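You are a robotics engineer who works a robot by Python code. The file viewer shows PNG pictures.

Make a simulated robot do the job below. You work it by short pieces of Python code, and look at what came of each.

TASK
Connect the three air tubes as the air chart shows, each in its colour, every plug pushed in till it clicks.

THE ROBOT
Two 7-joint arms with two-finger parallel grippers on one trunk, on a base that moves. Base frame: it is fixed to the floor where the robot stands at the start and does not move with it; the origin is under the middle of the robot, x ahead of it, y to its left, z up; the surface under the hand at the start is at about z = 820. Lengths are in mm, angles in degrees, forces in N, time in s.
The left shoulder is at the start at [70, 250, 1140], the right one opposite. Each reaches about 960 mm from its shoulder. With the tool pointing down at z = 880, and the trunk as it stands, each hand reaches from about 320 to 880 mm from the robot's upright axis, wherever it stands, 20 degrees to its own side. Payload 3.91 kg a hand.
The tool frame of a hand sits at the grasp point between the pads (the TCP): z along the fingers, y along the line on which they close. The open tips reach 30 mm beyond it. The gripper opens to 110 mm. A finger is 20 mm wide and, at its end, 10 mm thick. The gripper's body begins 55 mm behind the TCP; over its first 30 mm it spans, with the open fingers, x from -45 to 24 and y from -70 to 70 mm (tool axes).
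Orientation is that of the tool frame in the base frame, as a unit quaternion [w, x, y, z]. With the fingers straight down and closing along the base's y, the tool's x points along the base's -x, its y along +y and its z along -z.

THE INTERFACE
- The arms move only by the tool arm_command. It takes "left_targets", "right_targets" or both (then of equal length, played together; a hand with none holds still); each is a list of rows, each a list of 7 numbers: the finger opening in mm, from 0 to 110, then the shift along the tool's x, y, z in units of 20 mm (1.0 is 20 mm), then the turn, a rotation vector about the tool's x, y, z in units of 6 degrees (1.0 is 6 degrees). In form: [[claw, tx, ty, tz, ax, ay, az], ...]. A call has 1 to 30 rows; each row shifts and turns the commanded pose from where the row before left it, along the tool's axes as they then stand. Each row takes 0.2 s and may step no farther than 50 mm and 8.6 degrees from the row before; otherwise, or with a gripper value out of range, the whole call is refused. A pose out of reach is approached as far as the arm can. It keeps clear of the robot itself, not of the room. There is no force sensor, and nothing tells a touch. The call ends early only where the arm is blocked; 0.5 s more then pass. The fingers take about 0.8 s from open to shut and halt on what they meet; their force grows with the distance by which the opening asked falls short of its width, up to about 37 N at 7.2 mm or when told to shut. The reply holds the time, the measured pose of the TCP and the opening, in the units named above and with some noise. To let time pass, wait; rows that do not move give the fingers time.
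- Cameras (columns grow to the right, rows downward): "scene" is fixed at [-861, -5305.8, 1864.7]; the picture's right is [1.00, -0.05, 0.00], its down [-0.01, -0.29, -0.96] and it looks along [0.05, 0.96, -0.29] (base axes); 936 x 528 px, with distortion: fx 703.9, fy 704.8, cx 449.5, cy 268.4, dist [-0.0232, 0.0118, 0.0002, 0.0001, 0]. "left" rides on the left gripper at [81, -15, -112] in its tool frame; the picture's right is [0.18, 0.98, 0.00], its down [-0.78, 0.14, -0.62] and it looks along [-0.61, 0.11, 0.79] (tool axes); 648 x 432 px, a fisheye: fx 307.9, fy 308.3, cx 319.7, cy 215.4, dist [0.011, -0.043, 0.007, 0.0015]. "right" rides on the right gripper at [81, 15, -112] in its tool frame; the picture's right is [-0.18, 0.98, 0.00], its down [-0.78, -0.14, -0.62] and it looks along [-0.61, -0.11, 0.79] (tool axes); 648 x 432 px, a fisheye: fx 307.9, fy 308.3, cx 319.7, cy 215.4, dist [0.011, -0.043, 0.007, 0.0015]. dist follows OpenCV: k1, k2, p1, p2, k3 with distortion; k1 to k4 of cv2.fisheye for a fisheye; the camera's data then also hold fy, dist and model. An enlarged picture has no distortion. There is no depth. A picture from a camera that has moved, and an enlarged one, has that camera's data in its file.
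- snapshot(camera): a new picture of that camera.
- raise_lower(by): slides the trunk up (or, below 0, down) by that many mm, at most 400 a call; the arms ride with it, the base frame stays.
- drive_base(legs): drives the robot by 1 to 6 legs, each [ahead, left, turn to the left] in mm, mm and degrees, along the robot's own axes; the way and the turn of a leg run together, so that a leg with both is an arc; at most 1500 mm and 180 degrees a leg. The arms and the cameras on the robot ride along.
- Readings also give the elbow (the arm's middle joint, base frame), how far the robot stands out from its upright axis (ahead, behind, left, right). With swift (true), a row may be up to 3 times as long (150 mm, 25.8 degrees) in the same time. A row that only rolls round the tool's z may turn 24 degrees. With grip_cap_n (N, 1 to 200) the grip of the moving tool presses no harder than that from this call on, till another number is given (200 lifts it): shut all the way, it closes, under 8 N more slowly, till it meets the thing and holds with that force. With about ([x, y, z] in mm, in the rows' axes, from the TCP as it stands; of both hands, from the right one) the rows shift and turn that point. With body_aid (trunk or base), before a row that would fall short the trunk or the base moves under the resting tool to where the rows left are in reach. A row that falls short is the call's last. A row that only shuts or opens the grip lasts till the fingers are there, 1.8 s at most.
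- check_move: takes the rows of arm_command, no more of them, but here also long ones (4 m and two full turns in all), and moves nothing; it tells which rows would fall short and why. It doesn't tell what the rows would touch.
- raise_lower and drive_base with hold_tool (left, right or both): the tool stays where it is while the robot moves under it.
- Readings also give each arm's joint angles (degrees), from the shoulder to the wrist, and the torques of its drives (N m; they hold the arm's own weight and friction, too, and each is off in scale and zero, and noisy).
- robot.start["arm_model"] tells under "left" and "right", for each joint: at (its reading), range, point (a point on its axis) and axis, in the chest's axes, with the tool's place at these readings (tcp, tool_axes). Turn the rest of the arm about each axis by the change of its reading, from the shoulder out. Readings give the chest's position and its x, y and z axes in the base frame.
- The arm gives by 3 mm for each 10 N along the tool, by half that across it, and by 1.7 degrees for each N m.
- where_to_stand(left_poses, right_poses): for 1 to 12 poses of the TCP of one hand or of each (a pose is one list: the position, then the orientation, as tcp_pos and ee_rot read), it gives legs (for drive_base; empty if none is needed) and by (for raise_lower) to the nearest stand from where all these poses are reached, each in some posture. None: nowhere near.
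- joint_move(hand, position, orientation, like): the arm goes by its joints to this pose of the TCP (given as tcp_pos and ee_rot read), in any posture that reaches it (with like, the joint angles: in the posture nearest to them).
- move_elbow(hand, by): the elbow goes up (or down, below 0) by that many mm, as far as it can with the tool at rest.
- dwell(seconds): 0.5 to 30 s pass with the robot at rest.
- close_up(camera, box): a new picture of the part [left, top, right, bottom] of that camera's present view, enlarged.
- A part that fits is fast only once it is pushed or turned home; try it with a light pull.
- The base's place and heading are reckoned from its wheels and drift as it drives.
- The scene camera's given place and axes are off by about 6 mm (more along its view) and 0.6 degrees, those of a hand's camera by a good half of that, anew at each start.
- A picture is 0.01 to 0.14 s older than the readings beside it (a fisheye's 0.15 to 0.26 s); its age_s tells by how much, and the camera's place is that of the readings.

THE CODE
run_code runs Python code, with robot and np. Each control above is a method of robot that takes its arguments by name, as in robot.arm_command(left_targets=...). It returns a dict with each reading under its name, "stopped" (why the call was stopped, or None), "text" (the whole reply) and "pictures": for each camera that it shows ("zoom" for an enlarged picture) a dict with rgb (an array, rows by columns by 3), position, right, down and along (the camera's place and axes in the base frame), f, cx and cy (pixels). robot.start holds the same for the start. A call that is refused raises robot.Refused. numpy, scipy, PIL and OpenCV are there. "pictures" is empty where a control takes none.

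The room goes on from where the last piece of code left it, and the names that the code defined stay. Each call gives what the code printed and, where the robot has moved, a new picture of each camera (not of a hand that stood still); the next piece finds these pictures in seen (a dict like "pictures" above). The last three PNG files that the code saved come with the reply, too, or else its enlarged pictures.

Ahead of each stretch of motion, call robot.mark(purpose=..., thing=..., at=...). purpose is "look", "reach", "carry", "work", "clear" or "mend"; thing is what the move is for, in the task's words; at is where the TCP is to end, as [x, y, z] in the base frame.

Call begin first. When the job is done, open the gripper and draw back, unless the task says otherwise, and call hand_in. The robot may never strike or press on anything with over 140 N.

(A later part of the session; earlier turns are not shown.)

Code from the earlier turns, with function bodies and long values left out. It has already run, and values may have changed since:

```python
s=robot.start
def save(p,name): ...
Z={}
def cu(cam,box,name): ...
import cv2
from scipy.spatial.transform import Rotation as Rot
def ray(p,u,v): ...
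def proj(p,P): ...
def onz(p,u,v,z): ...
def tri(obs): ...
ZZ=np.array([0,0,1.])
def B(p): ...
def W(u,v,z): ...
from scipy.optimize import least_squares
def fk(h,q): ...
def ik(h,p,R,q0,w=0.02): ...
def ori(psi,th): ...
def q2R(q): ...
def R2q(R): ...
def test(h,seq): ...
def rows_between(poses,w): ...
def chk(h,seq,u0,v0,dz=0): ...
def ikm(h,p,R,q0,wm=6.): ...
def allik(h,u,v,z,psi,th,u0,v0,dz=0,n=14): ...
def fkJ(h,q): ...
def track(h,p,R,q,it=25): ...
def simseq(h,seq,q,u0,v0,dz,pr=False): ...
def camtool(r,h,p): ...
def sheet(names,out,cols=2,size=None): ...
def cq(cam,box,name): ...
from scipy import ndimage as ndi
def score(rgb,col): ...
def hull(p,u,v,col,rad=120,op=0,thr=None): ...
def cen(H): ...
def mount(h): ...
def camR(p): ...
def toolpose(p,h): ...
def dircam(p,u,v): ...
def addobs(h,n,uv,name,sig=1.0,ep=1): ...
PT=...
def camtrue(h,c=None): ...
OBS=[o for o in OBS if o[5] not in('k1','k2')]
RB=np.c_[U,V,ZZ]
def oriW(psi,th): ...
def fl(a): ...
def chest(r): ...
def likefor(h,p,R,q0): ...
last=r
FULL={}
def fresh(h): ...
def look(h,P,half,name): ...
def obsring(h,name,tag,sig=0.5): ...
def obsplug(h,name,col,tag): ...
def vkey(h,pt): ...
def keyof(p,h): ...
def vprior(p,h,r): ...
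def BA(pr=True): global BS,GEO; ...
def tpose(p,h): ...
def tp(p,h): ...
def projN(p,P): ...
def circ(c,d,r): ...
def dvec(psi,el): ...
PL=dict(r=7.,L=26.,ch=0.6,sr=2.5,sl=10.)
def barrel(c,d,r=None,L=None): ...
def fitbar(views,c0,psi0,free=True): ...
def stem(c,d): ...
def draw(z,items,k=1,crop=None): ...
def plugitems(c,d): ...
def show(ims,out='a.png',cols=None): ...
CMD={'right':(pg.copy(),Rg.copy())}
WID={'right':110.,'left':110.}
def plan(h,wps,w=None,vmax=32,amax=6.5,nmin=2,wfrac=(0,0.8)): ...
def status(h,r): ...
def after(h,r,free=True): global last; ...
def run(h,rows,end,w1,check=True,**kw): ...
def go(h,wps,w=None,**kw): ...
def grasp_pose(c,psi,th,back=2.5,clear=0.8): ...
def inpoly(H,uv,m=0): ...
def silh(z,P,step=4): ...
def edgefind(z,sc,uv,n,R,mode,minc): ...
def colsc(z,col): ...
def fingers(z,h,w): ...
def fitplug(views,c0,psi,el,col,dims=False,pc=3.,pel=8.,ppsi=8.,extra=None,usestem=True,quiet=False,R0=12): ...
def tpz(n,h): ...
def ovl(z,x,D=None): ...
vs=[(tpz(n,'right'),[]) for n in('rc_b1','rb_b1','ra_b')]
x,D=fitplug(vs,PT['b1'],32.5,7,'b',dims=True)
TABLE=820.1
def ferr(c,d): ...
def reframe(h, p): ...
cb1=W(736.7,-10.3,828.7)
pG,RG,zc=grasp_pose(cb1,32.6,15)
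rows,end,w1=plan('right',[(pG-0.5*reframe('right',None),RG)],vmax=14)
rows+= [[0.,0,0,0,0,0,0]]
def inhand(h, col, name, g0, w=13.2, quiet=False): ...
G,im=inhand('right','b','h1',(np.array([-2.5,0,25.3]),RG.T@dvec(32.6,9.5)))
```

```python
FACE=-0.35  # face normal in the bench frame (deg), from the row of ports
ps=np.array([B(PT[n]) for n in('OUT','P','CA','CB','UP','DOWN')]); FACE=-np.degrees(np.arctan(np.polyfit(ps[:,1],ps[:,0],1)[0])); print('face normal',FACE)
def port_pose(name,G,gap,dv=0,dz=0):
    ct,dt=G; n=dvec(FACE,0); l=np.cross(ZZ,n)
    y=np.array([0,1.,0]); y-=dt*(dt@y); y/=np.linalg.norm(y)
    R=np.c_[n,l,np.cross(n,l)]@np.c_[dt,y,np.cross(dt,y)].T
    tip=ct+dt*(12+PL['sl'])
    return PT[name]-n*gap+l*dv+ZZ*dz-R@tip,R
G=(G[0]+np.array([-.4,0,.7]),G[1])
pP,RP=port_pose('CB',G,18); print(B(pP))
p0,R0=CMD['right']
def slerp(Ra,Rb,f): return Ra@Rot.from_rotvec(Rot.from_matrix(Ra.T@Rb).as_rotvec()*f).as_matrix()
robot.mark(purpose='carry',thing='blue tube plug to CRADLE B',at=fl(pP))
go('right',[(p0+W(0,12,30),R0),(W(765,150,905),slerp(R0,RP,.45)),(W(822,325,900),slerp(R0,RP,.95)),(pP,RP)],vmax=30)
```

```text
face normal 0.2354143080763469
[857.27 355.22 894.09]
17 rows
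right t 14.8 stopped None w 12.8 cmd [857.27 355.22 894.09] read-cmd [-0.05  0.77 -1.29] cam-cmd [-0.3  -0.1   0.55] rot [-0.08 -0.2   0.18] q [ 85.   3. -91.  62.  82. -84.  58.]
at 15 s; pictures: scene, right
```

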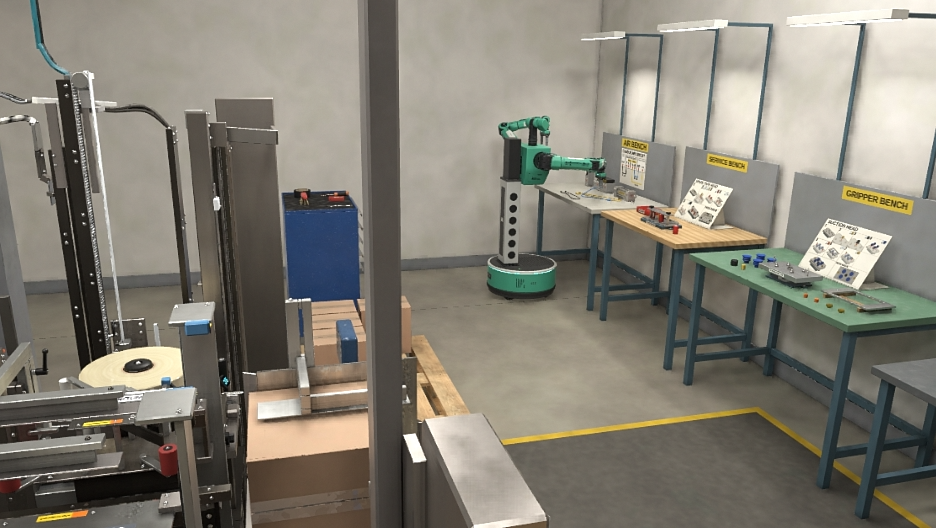

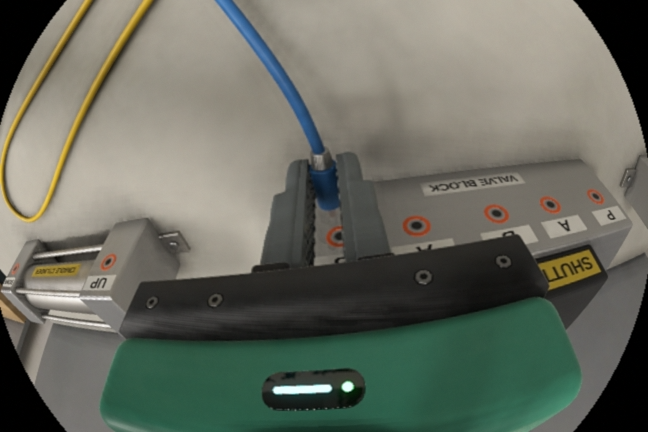

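```python
ns=[obsring('right',n,'rd') for n in('CA','P','UP','DOWN')]
G2,im=inhand('right','b','h2',G)
zc_=look('right',PT['CB'],36,'rd_CB')
show([im,draw(zc_,[(circ(PT['CB'],dvec(FACE,0),8.5),(0,255,0)),(PT['CB'][None],(0,255,0))])],'a.png')
cq('scene',[596,178,612,190],'sc'); save(Z['sc'],'b.png'); print(Z['sc']['f'])
cq('scene',[555,170,645,210],'sd'); save(Z['sd'],'c.png')
BA()
```

```text
rd_CA pred [312.72 321.73] got [339.24 304.09]
rd_P pred [262.47 339.16] got [271.54 330.14]
rd_UP pred [368.   301.21] got [385.53 293.55]
rd_DOWN pred [290.61 304.11] got [295.5  302.67]
plug [862.12 355.74 870.46] psi,el [0.74 1.49] dims [ 6.76 24.    9.3 ] sd [0.43 0.1  0.52 0.33 0.53] n [22, 19] med 0.24
in tool c [-3.    0.14 23.61] pitch(z+) 3.49 yaw -0.04 tip [-24.26   0.13  24.91]
10698.8
left [ 0.92  2.79 -1.39 -0.28 -0.   -0.25] [0.64 0.25 1.05 0.14 0.08 0.05]
right [-3.14 -3.64  4.29  0.44  0.02  0.06] [0.61 0.23 1.02 0.15 0.07 0.05]
base [-0.53 -0.97  0.29] geom [  9.77  55.61  29.95  23.56  25.    45.58 -63.96]
OUT [899.43 724.92 871.27] [1.19 1.04 1.49]
P [901.47 555.46 869.18] [1.1  1.28 1.51]
CA [901.49 402.54 869.81] [1.01 0.72 1.32]
CB [901.74 356.43 869.84] [1.03 0.71 1.47]
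UP [902.75 174.66 869.35] [0.86 0.68 1.15]
DOWN [903.58 -24.52 869.26] [0.92 0.7  1.16]
b1 [736.91  -9.95 828.14] [0.84 0.65 1.2 ]
b2 [754.54 -44.92 827.24] [0.89 0.67 1.26]
y1 [643.31 339.99 826.73] [0.89 0.81 1.24]
y2 [677.33 360.78 826.52] [0.85 0.67 1.22]
k1 [537.23 430.27 829.14] [1.14 1.13 2.22]
k2 [577.59 430.1  829.35] [1.21 1.09 2.18]
res [] rms 0.42
at 15 s; pictures: a.png, b.png, c.png
```

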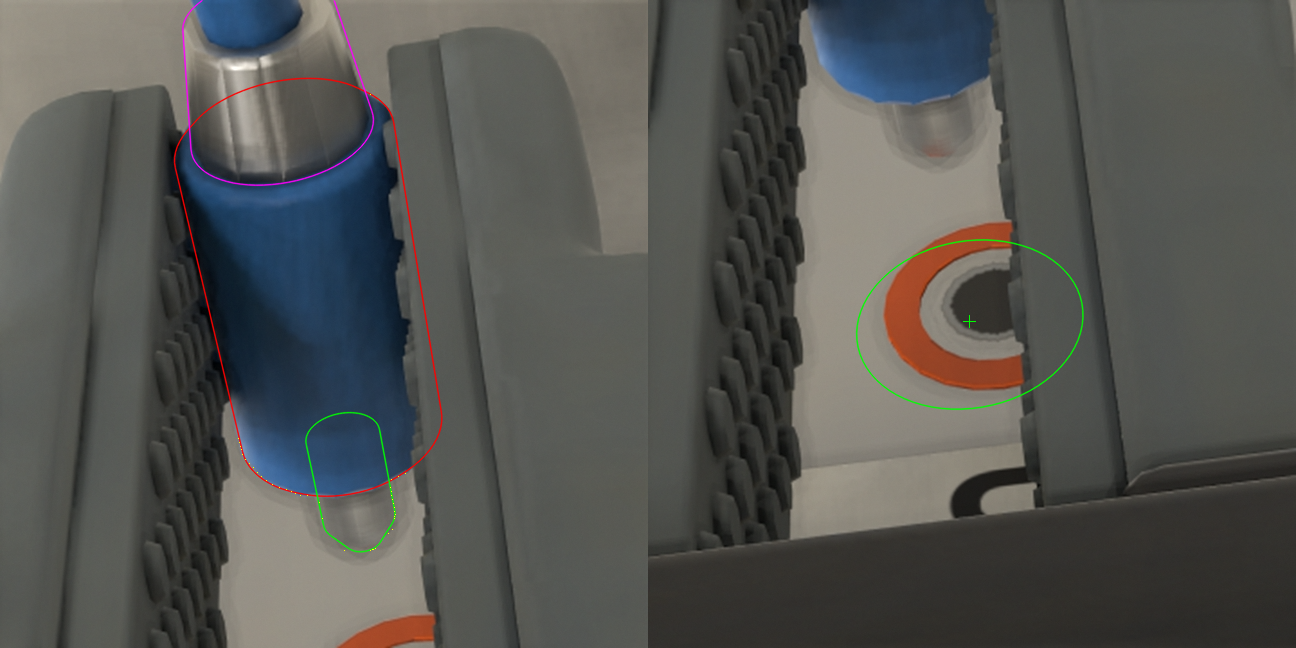

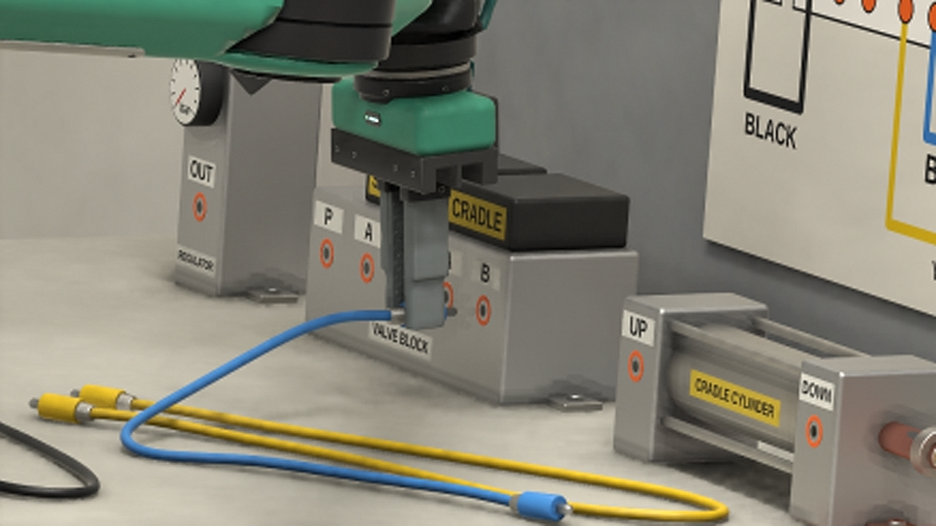

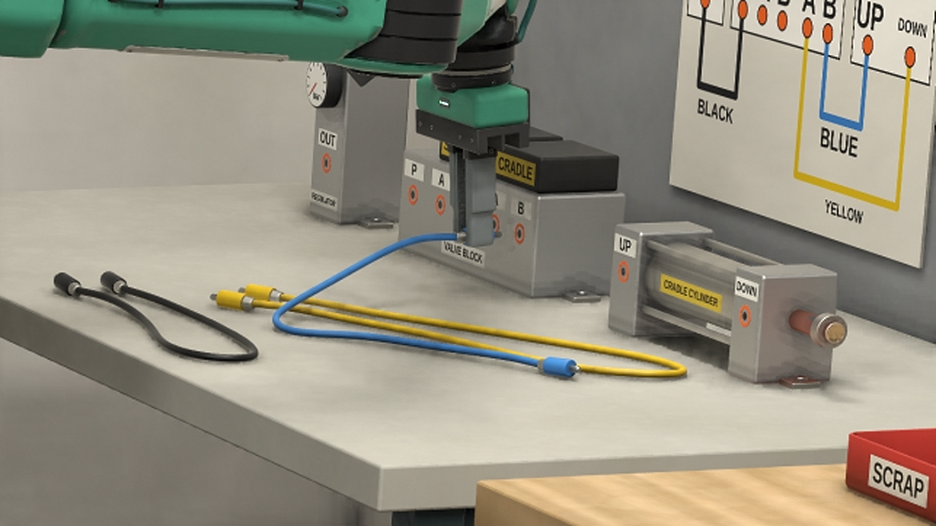

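```python
RING=[8.5,5.9]
def fitring(z,c0,occ=(),dims=False,pc=1.5,R0=30):
    n_=dvec(FACE,0); x=np.r_[c0,RING]; xi=x.copy(); sc=colsc(z,'o')
    for R in(R0,14,8,5,3):
        D=[]
        for k in((0,) if R>10 else (0,1)):
            P=circ(x[:3],n_,x[3+k]); uv=projN(z,P); t=np.roll(uv,-1,0)-np.roll(uv,1,0); n=np.c_[t[:,1],-t[:,0]]; n/=np.linalg.norm(n,axis=1)[:,None]
            n*=np.sign(((uv-uv.mean(0))*n).sum(1))[:,None]*(1 if k==0 else -1)
            off,ok=edgefind(z,sc,uv,n,R,'sgn',25); q=uv+off[:,None]*n
            o=q+n*4; lum=ndi.map_coordinates(np.asarray(z['rgb'],float).mean(2),[o[:,1],o[:,0]],order=1,mode='nearest')
            for oc in occ: ok&=~inpoly(projN(z,oc),q,5)
            D.append((k,ok,n,q))
        def f(x): return np.concatenate([((projN(z,circ(x[:3],n_,x[3+k]))-q)*n).sum(1)[ok]/1.5 for k,ok,n,q in D]+[(x[:3]-xi[:3])/pc,(x[3:]-xi[3:])/(1 if dims else .002)])
        so=least_squares(f,x,loss='soft_l1',f_scale=.5); x=so.x
    print('ring',B(x[:3]),x[3:],'n',[int(d[1].sum()) for d in D],'med',round(float(np.median(np.abs(so.fun))),2))
    return x
for n,nm in(('rd_CA','CA'),('rd_UP','UP'),('rb_DOWN','DOWN')):
    x=fitring(tpz(n,'right'),PT[nm],dims=True,pc=.1)
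RING[:]=fitring(tpz('rd_CA','right'),PT['CA'],dims=True,pc=.1)[3:]
z=tpz('rd_CB','right'); x=fitring(z,PT['CB'],occ=fingers(z,'right',11.5))
addobs('right','rd_CB',projN(z,x[None,:3])[0],'CB',1.0); BA(False)
def offsets(h,G,c):
    pt,Rt=tpose(FULL[h],h); tip=pt+Rt@(G[0]+G[1]*(12+PL['sl'])); n=dvec(FACE,0); d=Rt@G[1]; l=np.cross(ZZ,n); e=c-tip
    print('port - tip: gap %.2f left %.2f up %.2f | plug yaw %.1f pitch %.1f'%(e@n,e@l,e[2],np.degrees(np.arcsin(d@l)),np.degrees(np.arcsin(d[2])))); return np.array([e@n,e@l,e[2]]),tip
print(B(PT['CB'])); e,tip=offsets('right',G2,PT['CB'])
# scene camera: turn it so that the ports match
def scenecal(z,pairs):
    def mk(x):
        q=dict(z); M=cv2.Rodrigues(np.radians(x))[0]@camR(z); q.update(right=M[:,0],down=M[:,1],along=M[:,2]); return q
    so=least_squares(lambda x:np.r_[np.concatenate([projN(mk(x),PT[n][None])[0]-uv for n,uv in pairs]),x/.6],np.zeros(3)); print('scene rot',so.x,'res px',so.fun[:-3]); return mk(so.x),so.x
pairs=[(n,cen(hull(Z['sc'],u,v,'o',rad=22,thr=.07))) for n,u,v in(('OUT',200,206),('P',327,253),('CB',483,310),('UP',635,366),('DOWN',814,431))]
zs,SROT=scenecal(Z['sc'],pairs)
pt,Rt=tpose(FULL['right'],'right')
im=draw(zs,[(stem(pt+Rt@G2[0],Rt@G2[1]),(0,255,0)),(ferr(pt+Rt@G2[0],Rt@G2[1]),(255,0,255)),(PT['CB'][None],(0,255,0))],k=6)
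raw=draw(zs,[],k=6)
show([im[270*6:350*6,370*6:510*6],raw[270*6:350*6,370*6:510*6]])
```

```text
ring [901.43 402.52 869.5 ] [8.47 5.71] n [72, 72] med 0.18
ring [902.68 174.67 869.12] [8.47 5.69] n [72, 72] med 0.25
ring [903.52 -24.49 869.15] [8.49 5.7 ] n [72, 72] med 0.1
ring [901.43 402.52 869.5 ] [8.47 5.71] n [72, 72] med 0.18
ring [901.63 356.58 869.49] [8.47 5.71] n [34, 32] med 0.15
res [] rms 0.42
[901.99 356.48 869.21]
port - tip: gap 18.42 left 1.68 up -2.06 | plug yaw 0.5 pitch 1.5
scene rot [ 0.45 -0.31 -0.75] res px [-0.83 -1.32  0.44  1.07  0.6   0.85  0.33  0.02 -0.53 -0.62]
at 15 s; pictures: a.png
```

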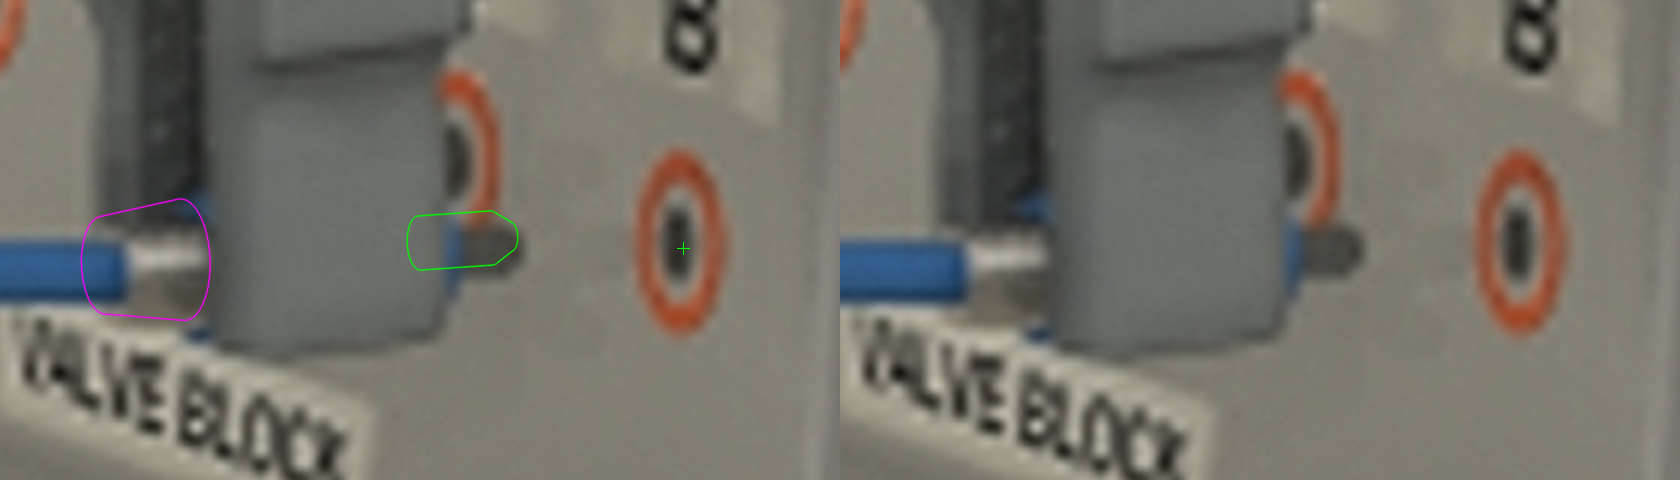

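```python
def depthfix(h,G,zs,port,port_uv,tip_uv):
    pt,Rt=tpose(FULL[h],h); cam=camtrue(h)[0]; off=np.array(port_uv)-projN(zs,PT[port][None])[0]
    def GG(t): 
        tip=G[0]+G[1]*(12+PL['sl']); r_=(tip-cam)/np.linalg.norm(tip-cam); return (G[0]+r_*t,G[1])
    def f(t):
        g=GG(t[0]); return (projN(zs,(pt+Rt@(g[0]+g[1]*(12+PL['sl'])))[None])[0]+off-tip_uv)*[.5,1]
    so=least_squares(f,[0.]); print('depth shift',so.x,'res',so.fun); g=GG(so.x[0]); print('c',g[0]); return g
def k6(u,v,u0=370,v0=270,k=6): return np.array([(u+.5)/k-.5+u0,(v+.5)/k-.5+v0])
G=depthfix('right',(G2[0],(G2[1]+G[1])/np.linalg.norm(G2[1]+G[1])),zs,'CB',k6(680,242),k6(524,249))
e,tip=offsets('right',G,PT['CB'])
def shift(h,fw,left=0,up=0):
    n=dvec(FACE,0); return CMD[h][0]+n*fw+np.cross(ZZ,n)*left+ZZ*up
robot.mark(purpose='work',thing='blue tube plug into CRADLE B',at=fl(shift('right',e[0]+9.3,e[1],e[2])))
go('right',[(shift('right',e[0]-2,e[1],e[2]),CMD['right'][1])],vmax=7)
```

```text
depth shift [2.14] res [-0.19  0.08]
c [-4.3   0.01 25.3 ]
port - tip: gap 16.97 left 1.87 up -0.24 | plug yaw 0.3 pitch 0.8
5 rows
right t 17.1 stopped None w 12.8 cmd [872.23 357.15 893.85] read-cmd [-0.06 -1.72  0.45] cam-cmd [ 1.22 -1.54  0.18] rot [-0.1  -0.14 -0.27] q [ 85.   1. -90.  57.  82. -84.  55.]
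at 17 s; pictures: scene, right
```

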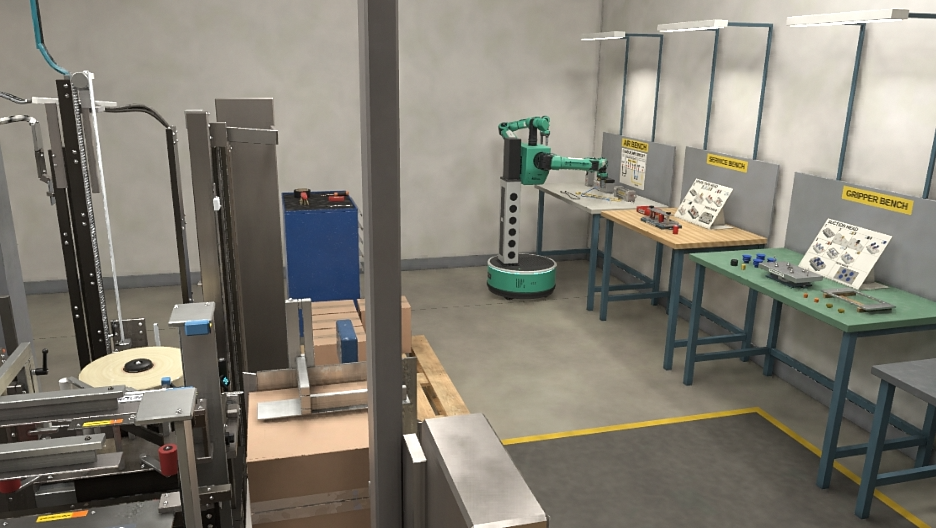

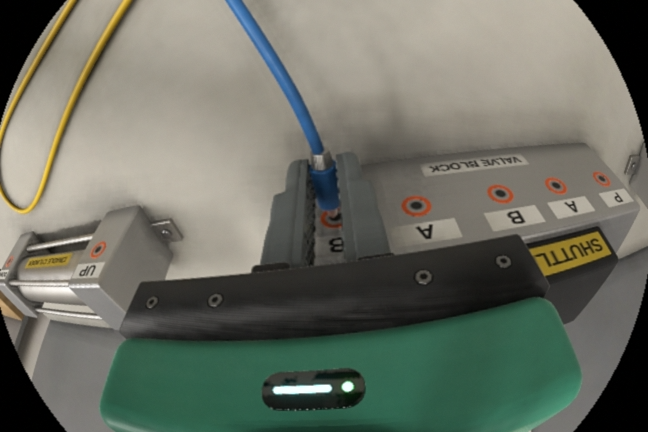

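```python
def sview(name,P,k=6,half=(70,40)):
    q=dict(s['pictures']['scene']); M=cv2.Rodrigues(np.radians(SROT))[0]@camR(q); q.update(right=M[:,0],down=M[:,1],along=M[:,2])
    u,v=proj(q,P); z=cq('scene',[u-8,v-5,u+8,v+5],name); q=dict(z); M=cv2.Rodrigues(np.radians(SROT))[0]@camR(z); q.update(right=M[:,0],down=M[:,1],along=M[:,2])
    u,v=np.round(projN(q,P[None])[0]).astype(int); u0,v0=u-half[0]-25,v-half[1]; q['crop']=(u0,v0)
    return q,draw(q,[],k=k)[v0*k:(v0+2*half[1])*k,u0*k:(u0+2*half[0])*k]
def portcheck(h,port,G,tag):
    z=look(h,PT[port]-dvec(FACE,0)*5,36,tag); z=tpz(tag,h)
    x=fitring(z,PT[port],occ=fingers(z,h,11.5)+[barrel(*[a for a in (lambda pt,Rt:(pt+Rt@G[0],Rt@G[1]))(*tpose(FULL[h],h))]),stem(*[a for a in (lambda pt,Rt:(pt+Rt@G[0],Rt@G[1]))(*tpose(FULL[h],h))])],pc=.7)
    e,tip=offsets(h,G,x[:3]); pt,Rt=tpose(FULL[h],h)
    im=draw(z,plugitems(pt+Rt@G[0],Rt@G[1])+[(circ(x[:3],dvec(FACE,0),RING[0]),(0,255,255)),(x[None,:3],(0,255,255))])
    zs,si=sview(tag+'s',PT[port]); show([im,si],'a.png'); return e,zs
e,zs=portcheck('right','CB',G,'re')
```

```text
ring [902.5  357.31 869.59] [8.47 5.71] n [27, 10] med 0.27
port - tip: gap 1.96 left 1.72 up 0.00 | plug yaw -0.1 pitch 0.7
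at 17 s; pictures: a.png
```

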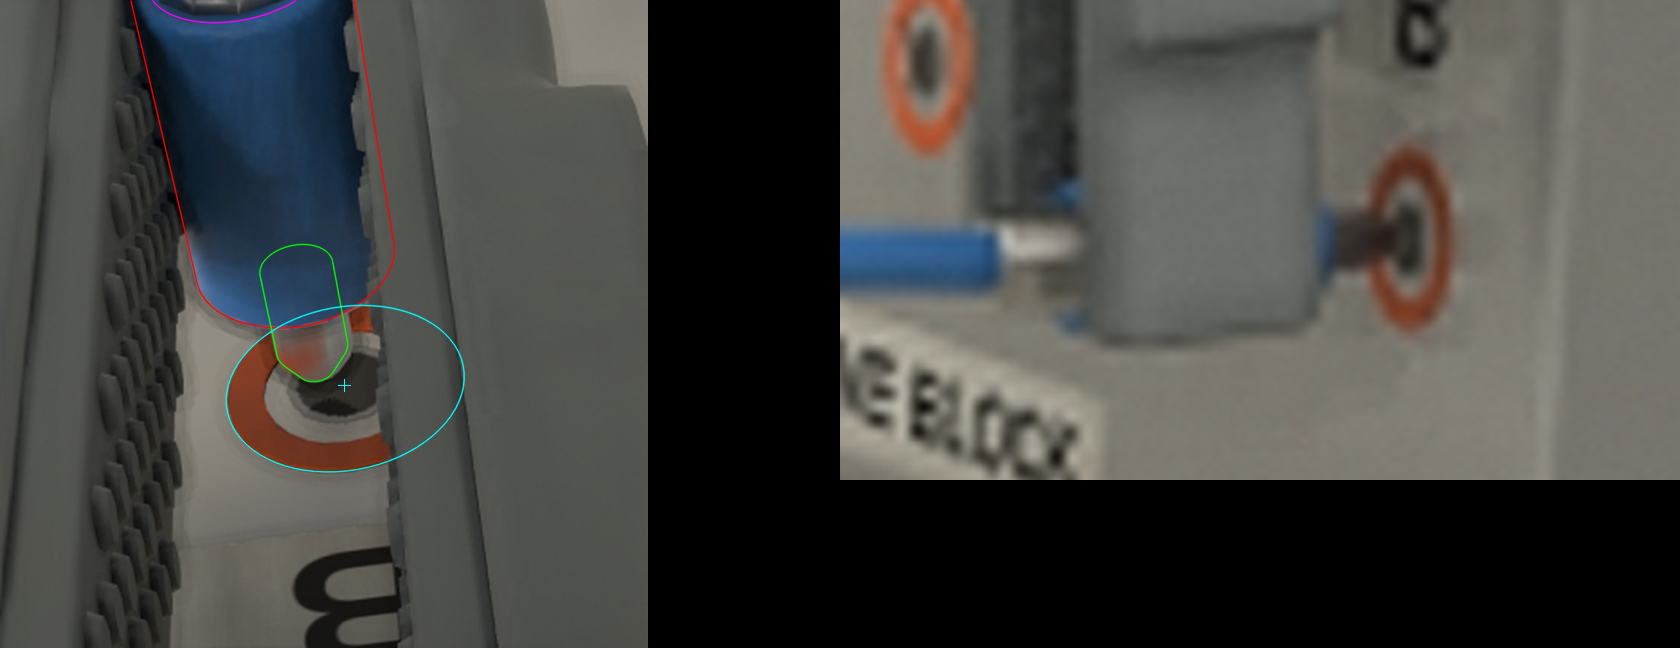

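```python
R=CMD['right'][1]
go('right',[(shift('right',0.5,1.5,0),R),(shift('right',2.5,1.6,0),R),(shift('right',7,1.5,0),R)],vmax=2.5)
e,zs=portcheck('right','CB',G,'rf')
```

```text
6 rows
right t 18.8 stopped None w 12.8 cmd [879.22 358.67 893.85] read-cmd [-1.79 -0.67  0.25] cam-cmd [-0.15 -2.11 -0.07] rot [-0.15  0.29 -0.2 ] q [ 85.   0. -91.  54.  83. -84.  54.]
ring [902.84 357.41 869.89] [8.47 5.71] n [9, 0] med 0.13
port - tip: gap -3.03 left 0.07 up 0.65 | plug yaw -0.0 pitch 0.5
at 19 s; pictures: scene, right, a.png
```

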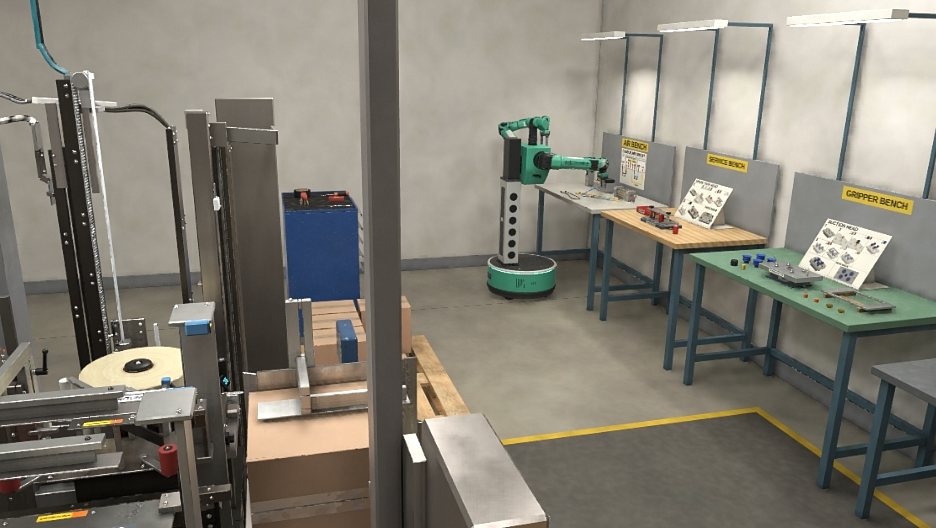

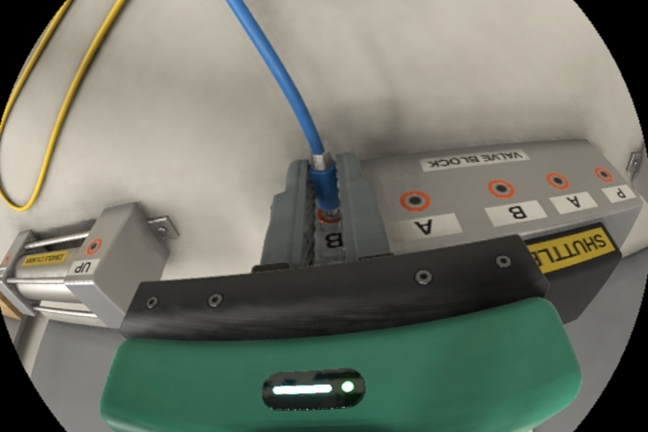

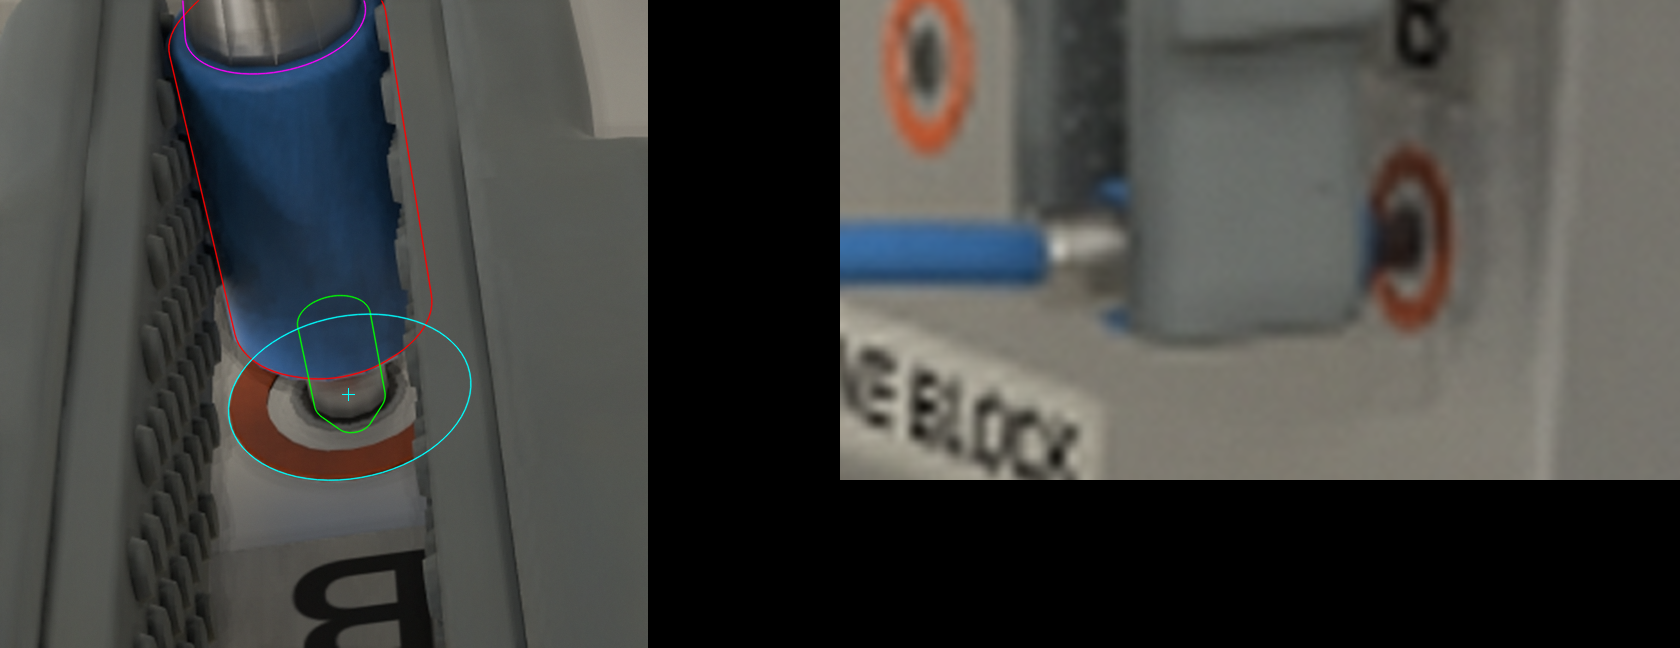

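```python
tq0=np.array(last['right_joint torques'])
go('right',[(shift('right',9.5,0,0),R)],vmax=3)
print(tq0,last['right_joint torques'])
def force(h,r,tq0):
    c,Rc=chest(r); x,Rx,J,P=fkJ(h,np.array(r[h+'_joint angles'])); dt=np.array(r[h+'_joint torques'])-tq0
    F=np.linalg.lstsq(J[:3].T/1000,dt,rcond=None)[0]; print('force by hand (bench axes)',B(Rc@F))
force('right',last,tq0)
e,zs=portcheck('right','CB',G,'rg')
```

```text
6 rows
right t 20.3 stopped None w 12.8 cmd [888.72 358.71 893.85] read-cmd [-3.65 -0.1   0.45] cam-cmd [-4.48 -0.93  1.23] rot [-0.38  0.52 -0.17] q [ 85.  -1. -91.  51.  83. -84.  52.]
[44.85  0.04  5.84 -0.26 -0.79  1.1  -0.13] [46.45, 1.03, 6.0, -2.46, -1.48, 3.02, -0.37]
force by hand (bench axes) [10.8   3.45 -1.77]
ring [902.87 357.97 869.66] [8.47 5.71] n [6, 0] med 0.17
port - tip: gap -9.26 left -0.17 up -0.16 | plug yaw -0.0 pitch 0.1
at 20 s; pictures: scene, right, a.png
```

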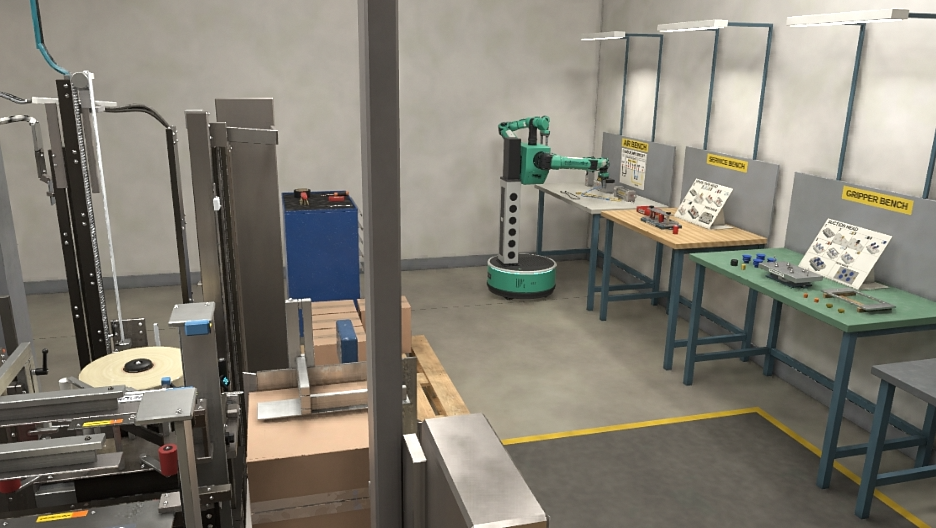

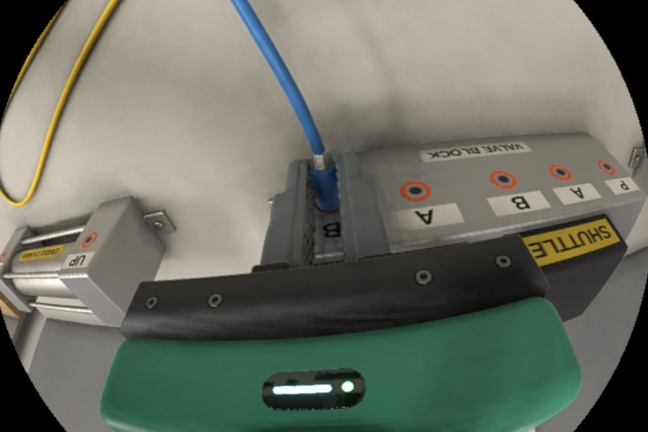

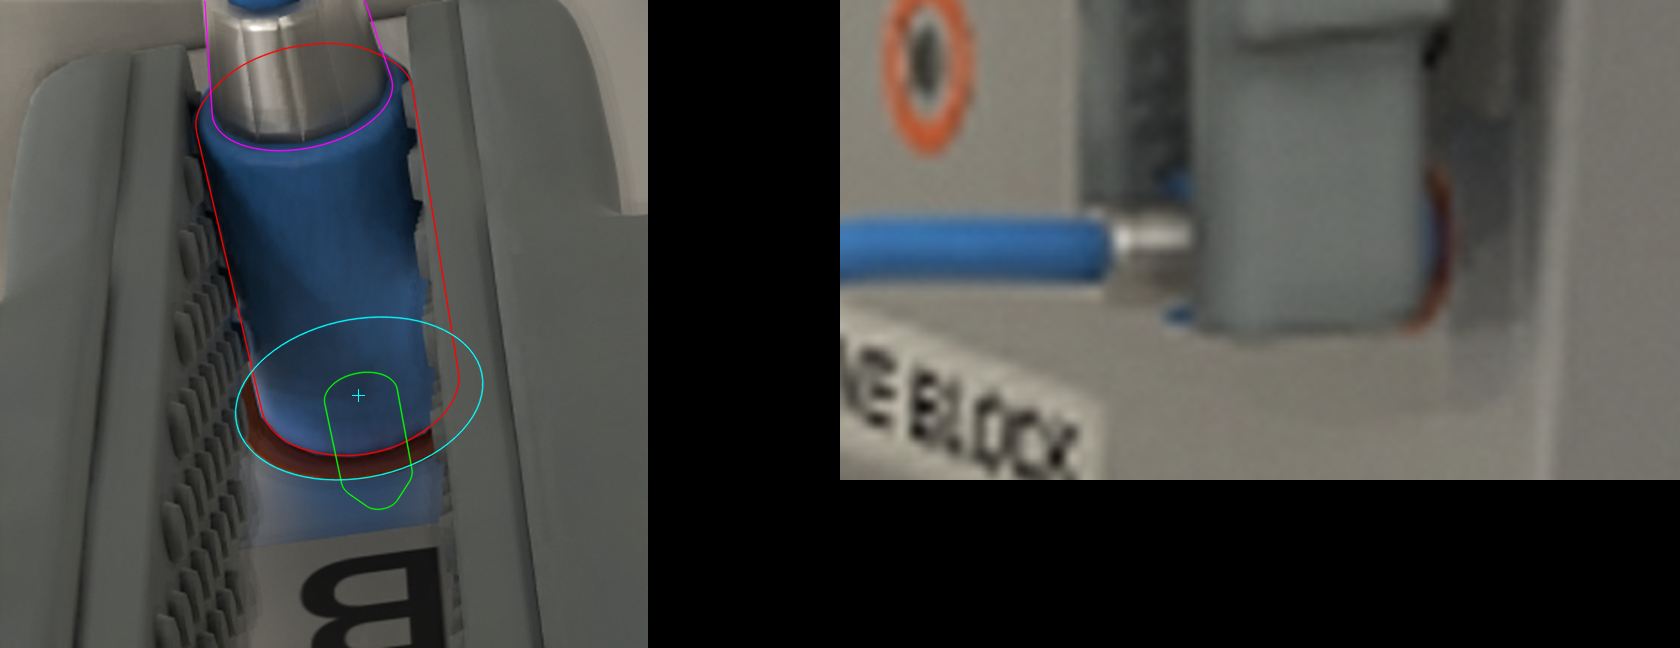

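```python
robot.mark(purpose='work',thing='blue tube plug in CRADLE B, light pull',at=fl(shift('right',-4)))
go('right',[(shift('right',-7,-0.5,0),R)],vmax=3)
print(last['right_joint torques']);force('right',last,tq0)
e,zs=portcheck('right','CB',G,'rh')
```

```text
5 rows
right t 21.4 stopped None w 12.8 cmd [881.72 358.18 893.85] read-cmd [2.92 0.3  0.15] cam-cmd [ 2.12 -0.55  0.6 ] rot [-0.05 -0.34 -0.12] q [ 85.   0. -91.  54.  82. -83.  53.]
[42.18, -0.61, 5.68, 2.98, 0.4, -1.08, -0.14]
force by hand (bench axes) [-14.47  -5.07   1.83]
ring [902.74 357.99 869.62] [8.47 5.71] n [6, 0] med 0.23
port - tip: gap -9.36 left -0.16 up -0.17 | plug yaw 0.0 pitch 1.0
at 21 s; pictures: scene, a.png
```

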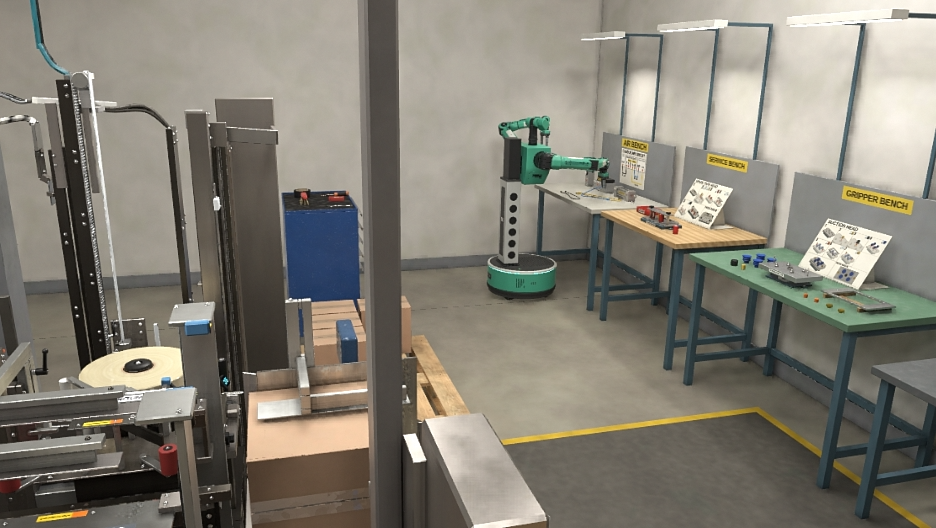

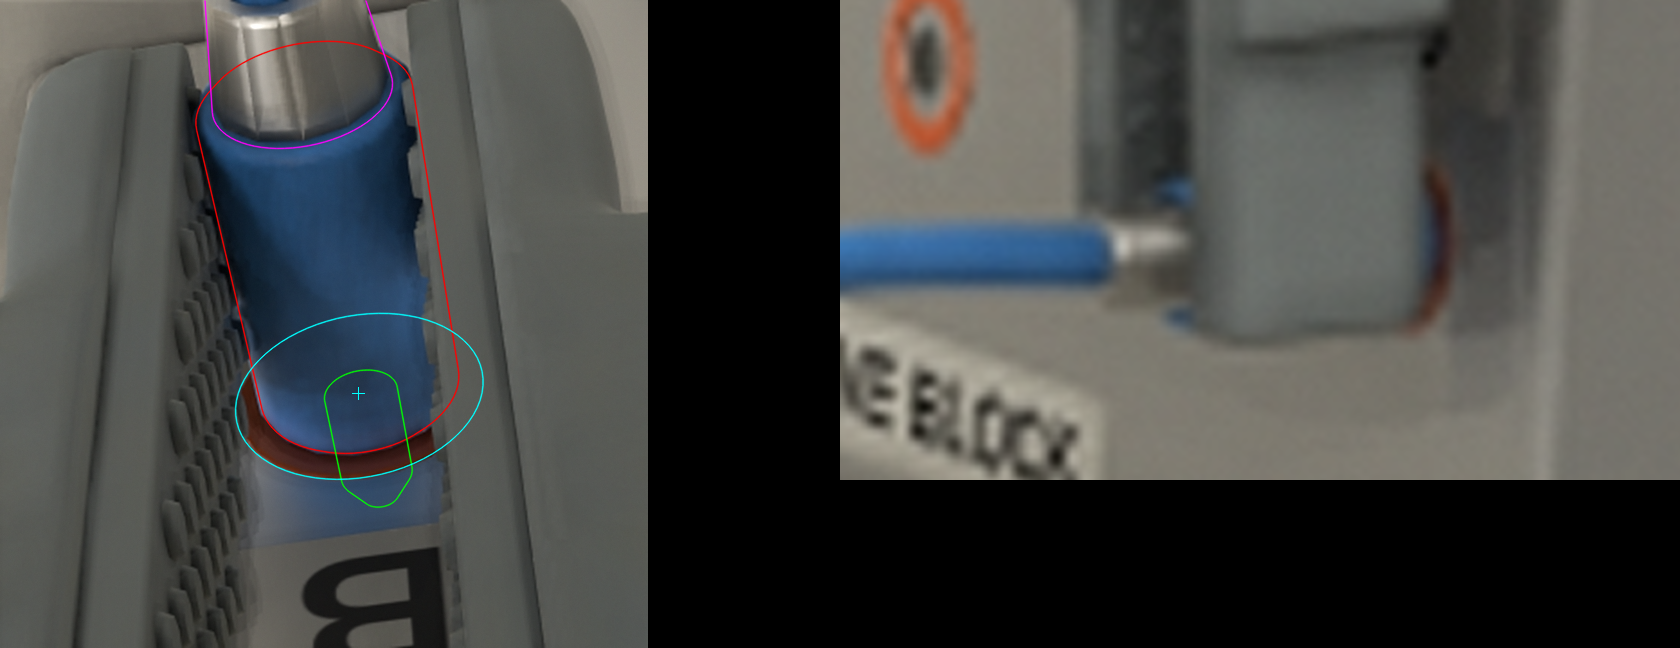

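```python
def scn(z):
    q=dict(z); M=cv2.Rodrigues(np.radians(SROT))[0]@camR(z); q.update(right=M[:,0],down=M[:,1],along=M[:,2]); return q
cq('scene',[570,178,630,208],'se'); zs=scn(Z['se'])
H=hull(zs,*proj(scn(Z['se']),onz(scn(Z['sd']),558,368,827)),'b',rad=40,op=12); c=cen(H); cb=onz(zs,*c,827); print(c,B(cb))
fresh('left'); zl=look('left',cb,30,'lb')
show([draw(zs,[(cb[None],(255,0,0))]),draw(zl,[(cb[None],(255,0,0))])])
```

```text
[584.88 359.19] [776.12  44.79 827.  ]
at 21 s; pictures: a.png
```

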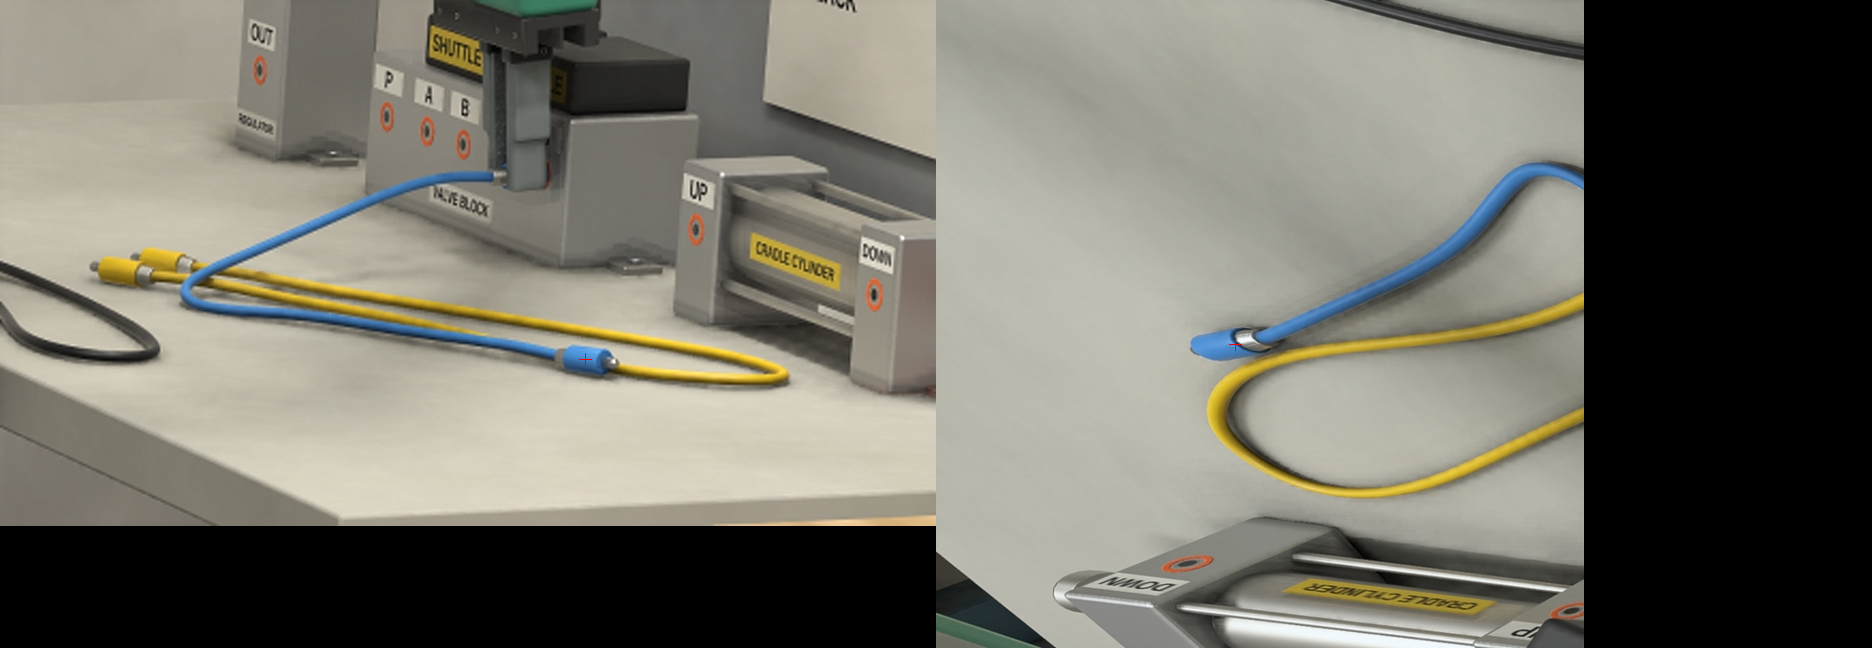

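```python
a=onz(zl,327,340,827);b=onz(zl,256,350,827);cb=onz(zl,283,346,827); print(B(a),B(b),B(cb)); d=B(b-a); psi=np.degrees(np.arctan2(d[1],d[0])); print(psi)
print('yellow near',[B(onz(zl,u,v,823)) for u,v in((290,385),(320,360),(360,352),(420,345))])
PT['b2']=(cb+onz(zs,*c,827))/2; OBS=[o if o[5] not in('b2',) else o[:5]+('b2old',)+o[6:] for o in OBS]; PT['b2old']=W(754.5,-44.9,827.2)
def release(h,w=28,fw=2.5):
    p,R=CMD[h]; p1=shift(h,fw); rows=rows_between([(p,R),(p1,R)],0)+[[float(w),0,0,0,0,0,0]]
    return rows,(p1,R),float(w)
robot.mark(purpose='clear',thing='blue tube plug in CRADLE B',at=fl(shift('right',-8,0,32)))
run('right',*release('right'))
pG,RG,zc=grasp_pose(PT['b2'],psi,12)
p0,R0=CMD['right']
robot.mark(purpose='reach',thing='second blue tube plug',at=fl(pG))
go('right',[(p0+W(-10,0,30),R0),(W(830,260,940),slerp(R0,RG,.3)),(pG-RG[:,2]*50,RG)],w=28)
```

```text
[770.54  62.05 827.  ] [783.79  19.21 827.  ] [778.61  35.66 827.  ]
-72.81447554098023
yellow near [array([806.65,  14.08, 823.  ]), array([786.87,  42.71, 823.  ]), array([777.73,  68.22, 823.  ]), array([767.4 , 103.84, 823.  ])]
right t 22.3 stopped None w 28.6 cmd [884.22 358.19 893.85] read-cmd [1.22 0.24 0.45] cam-cmd [ 1.   -0.18  0.62] rot [ 0.01  0.27 -0.29] q [ 85.  -0. -90.  52.  83. -84.  52.]
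15 rows
right t 25.8 stopped None w 28.6 cmd [771.94  57.74 901.23] read-cmd [ 1.57 -0.56  0.77] cam-cmd [0.41 0.95 0.75] rot [ 0.13 -0.1  -0.12] q [ 86.  42. -93.  98.  77. -93. 129.]
at 26 s; pictures: scene, right
```

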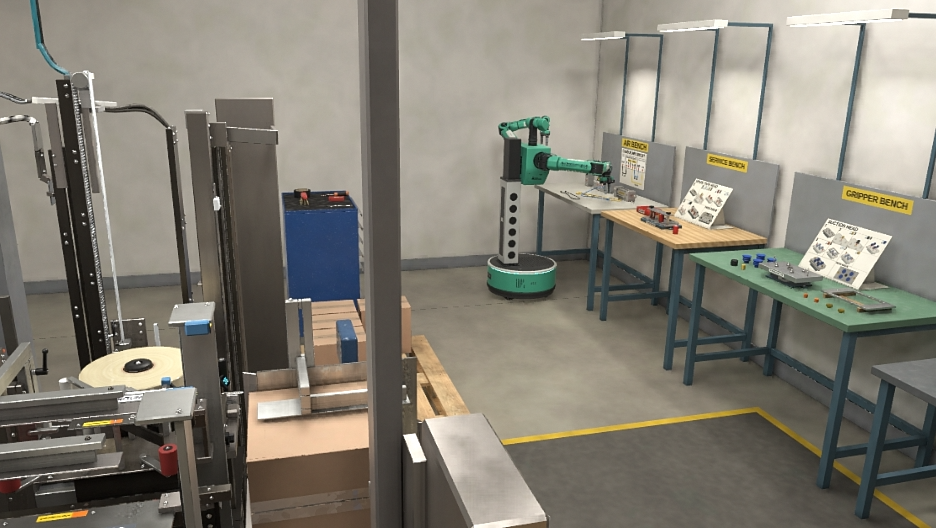

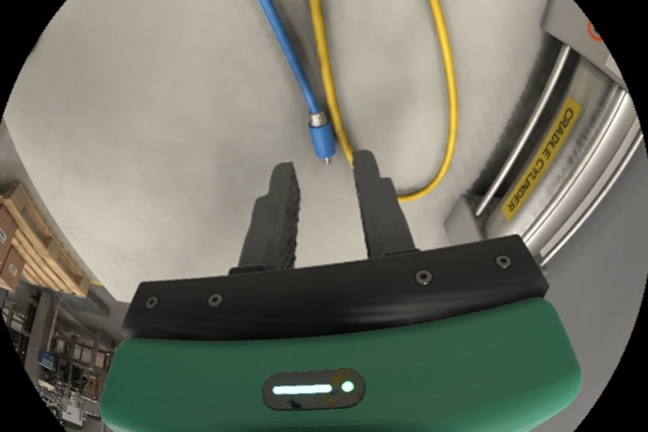

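```python
def locate(h,name,col,psi,tag,el=0,half=40,c0=None,pel=6,others=()):
    c0=PT[name] if c0 is None else c0
    look(h,c0,half,tag); z=tpz(tag,h); uv=proj(z,c0); D=np.linalg.norm(c0-z['position'])
    if col!='k':
        H=hull(z,*uv,col,rad=int(z['f']*30/D)+20,op=int(z['f']*8/D)); c0=onz(z,*cen(H),827.3)
    def extra(x):
        e=np.radians(x[4]); return np.array([(x[2]-(TABLE+6.76*np.cos(e)+11.3*abs(np.sin(e))))/0.15])
    x,D=fitplug([(z,fingers(z,h,WID[h]))]+list(others),c0,psi,el,col,pc=4,pel=pel,ppsi=15,extra=extra,R0=22)
    return x,ovl(z,x,D),z
x,im,z=locate('right','b2','b',psi,'ri')
d=dvec(x[3],0); l=np.cross(ZZ,d)
ys,xs=np.nonzero(score(z['rgb'],'y')[0]>0.17); Pp=np.array([onz(z,u,v,823) for u,v in zip(xs[::20],ys[::20])])-x[:3]
for a in range(-30,30,6):
    m=np.abs(Pp@d-a)<2
    if m.any(): print(a,round((Pp@l)[m].min(),1),round((Pp@l)[m].max(),1))
zs,si=sview('si',PT['CB'])
show([im,si])
```

```text
plug [776.96  41.85 827.26] psi,el [-71.91  -2.18] dims [ 6.76 24.    9.3 ] sd [0.05 0.11 0.15 0.1  0.41] n [143, 30] med 0.21
-24 7.8 13.4
-18 3.7 13.6
-12 4.2 13.9
-6 8.8 14.4
0 9.5 15.3
6 10.2 16.0
12 11.0 17.6
18 12.1 18.3
24 13.4 17.2
at 26 s; pictures: a.png
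```

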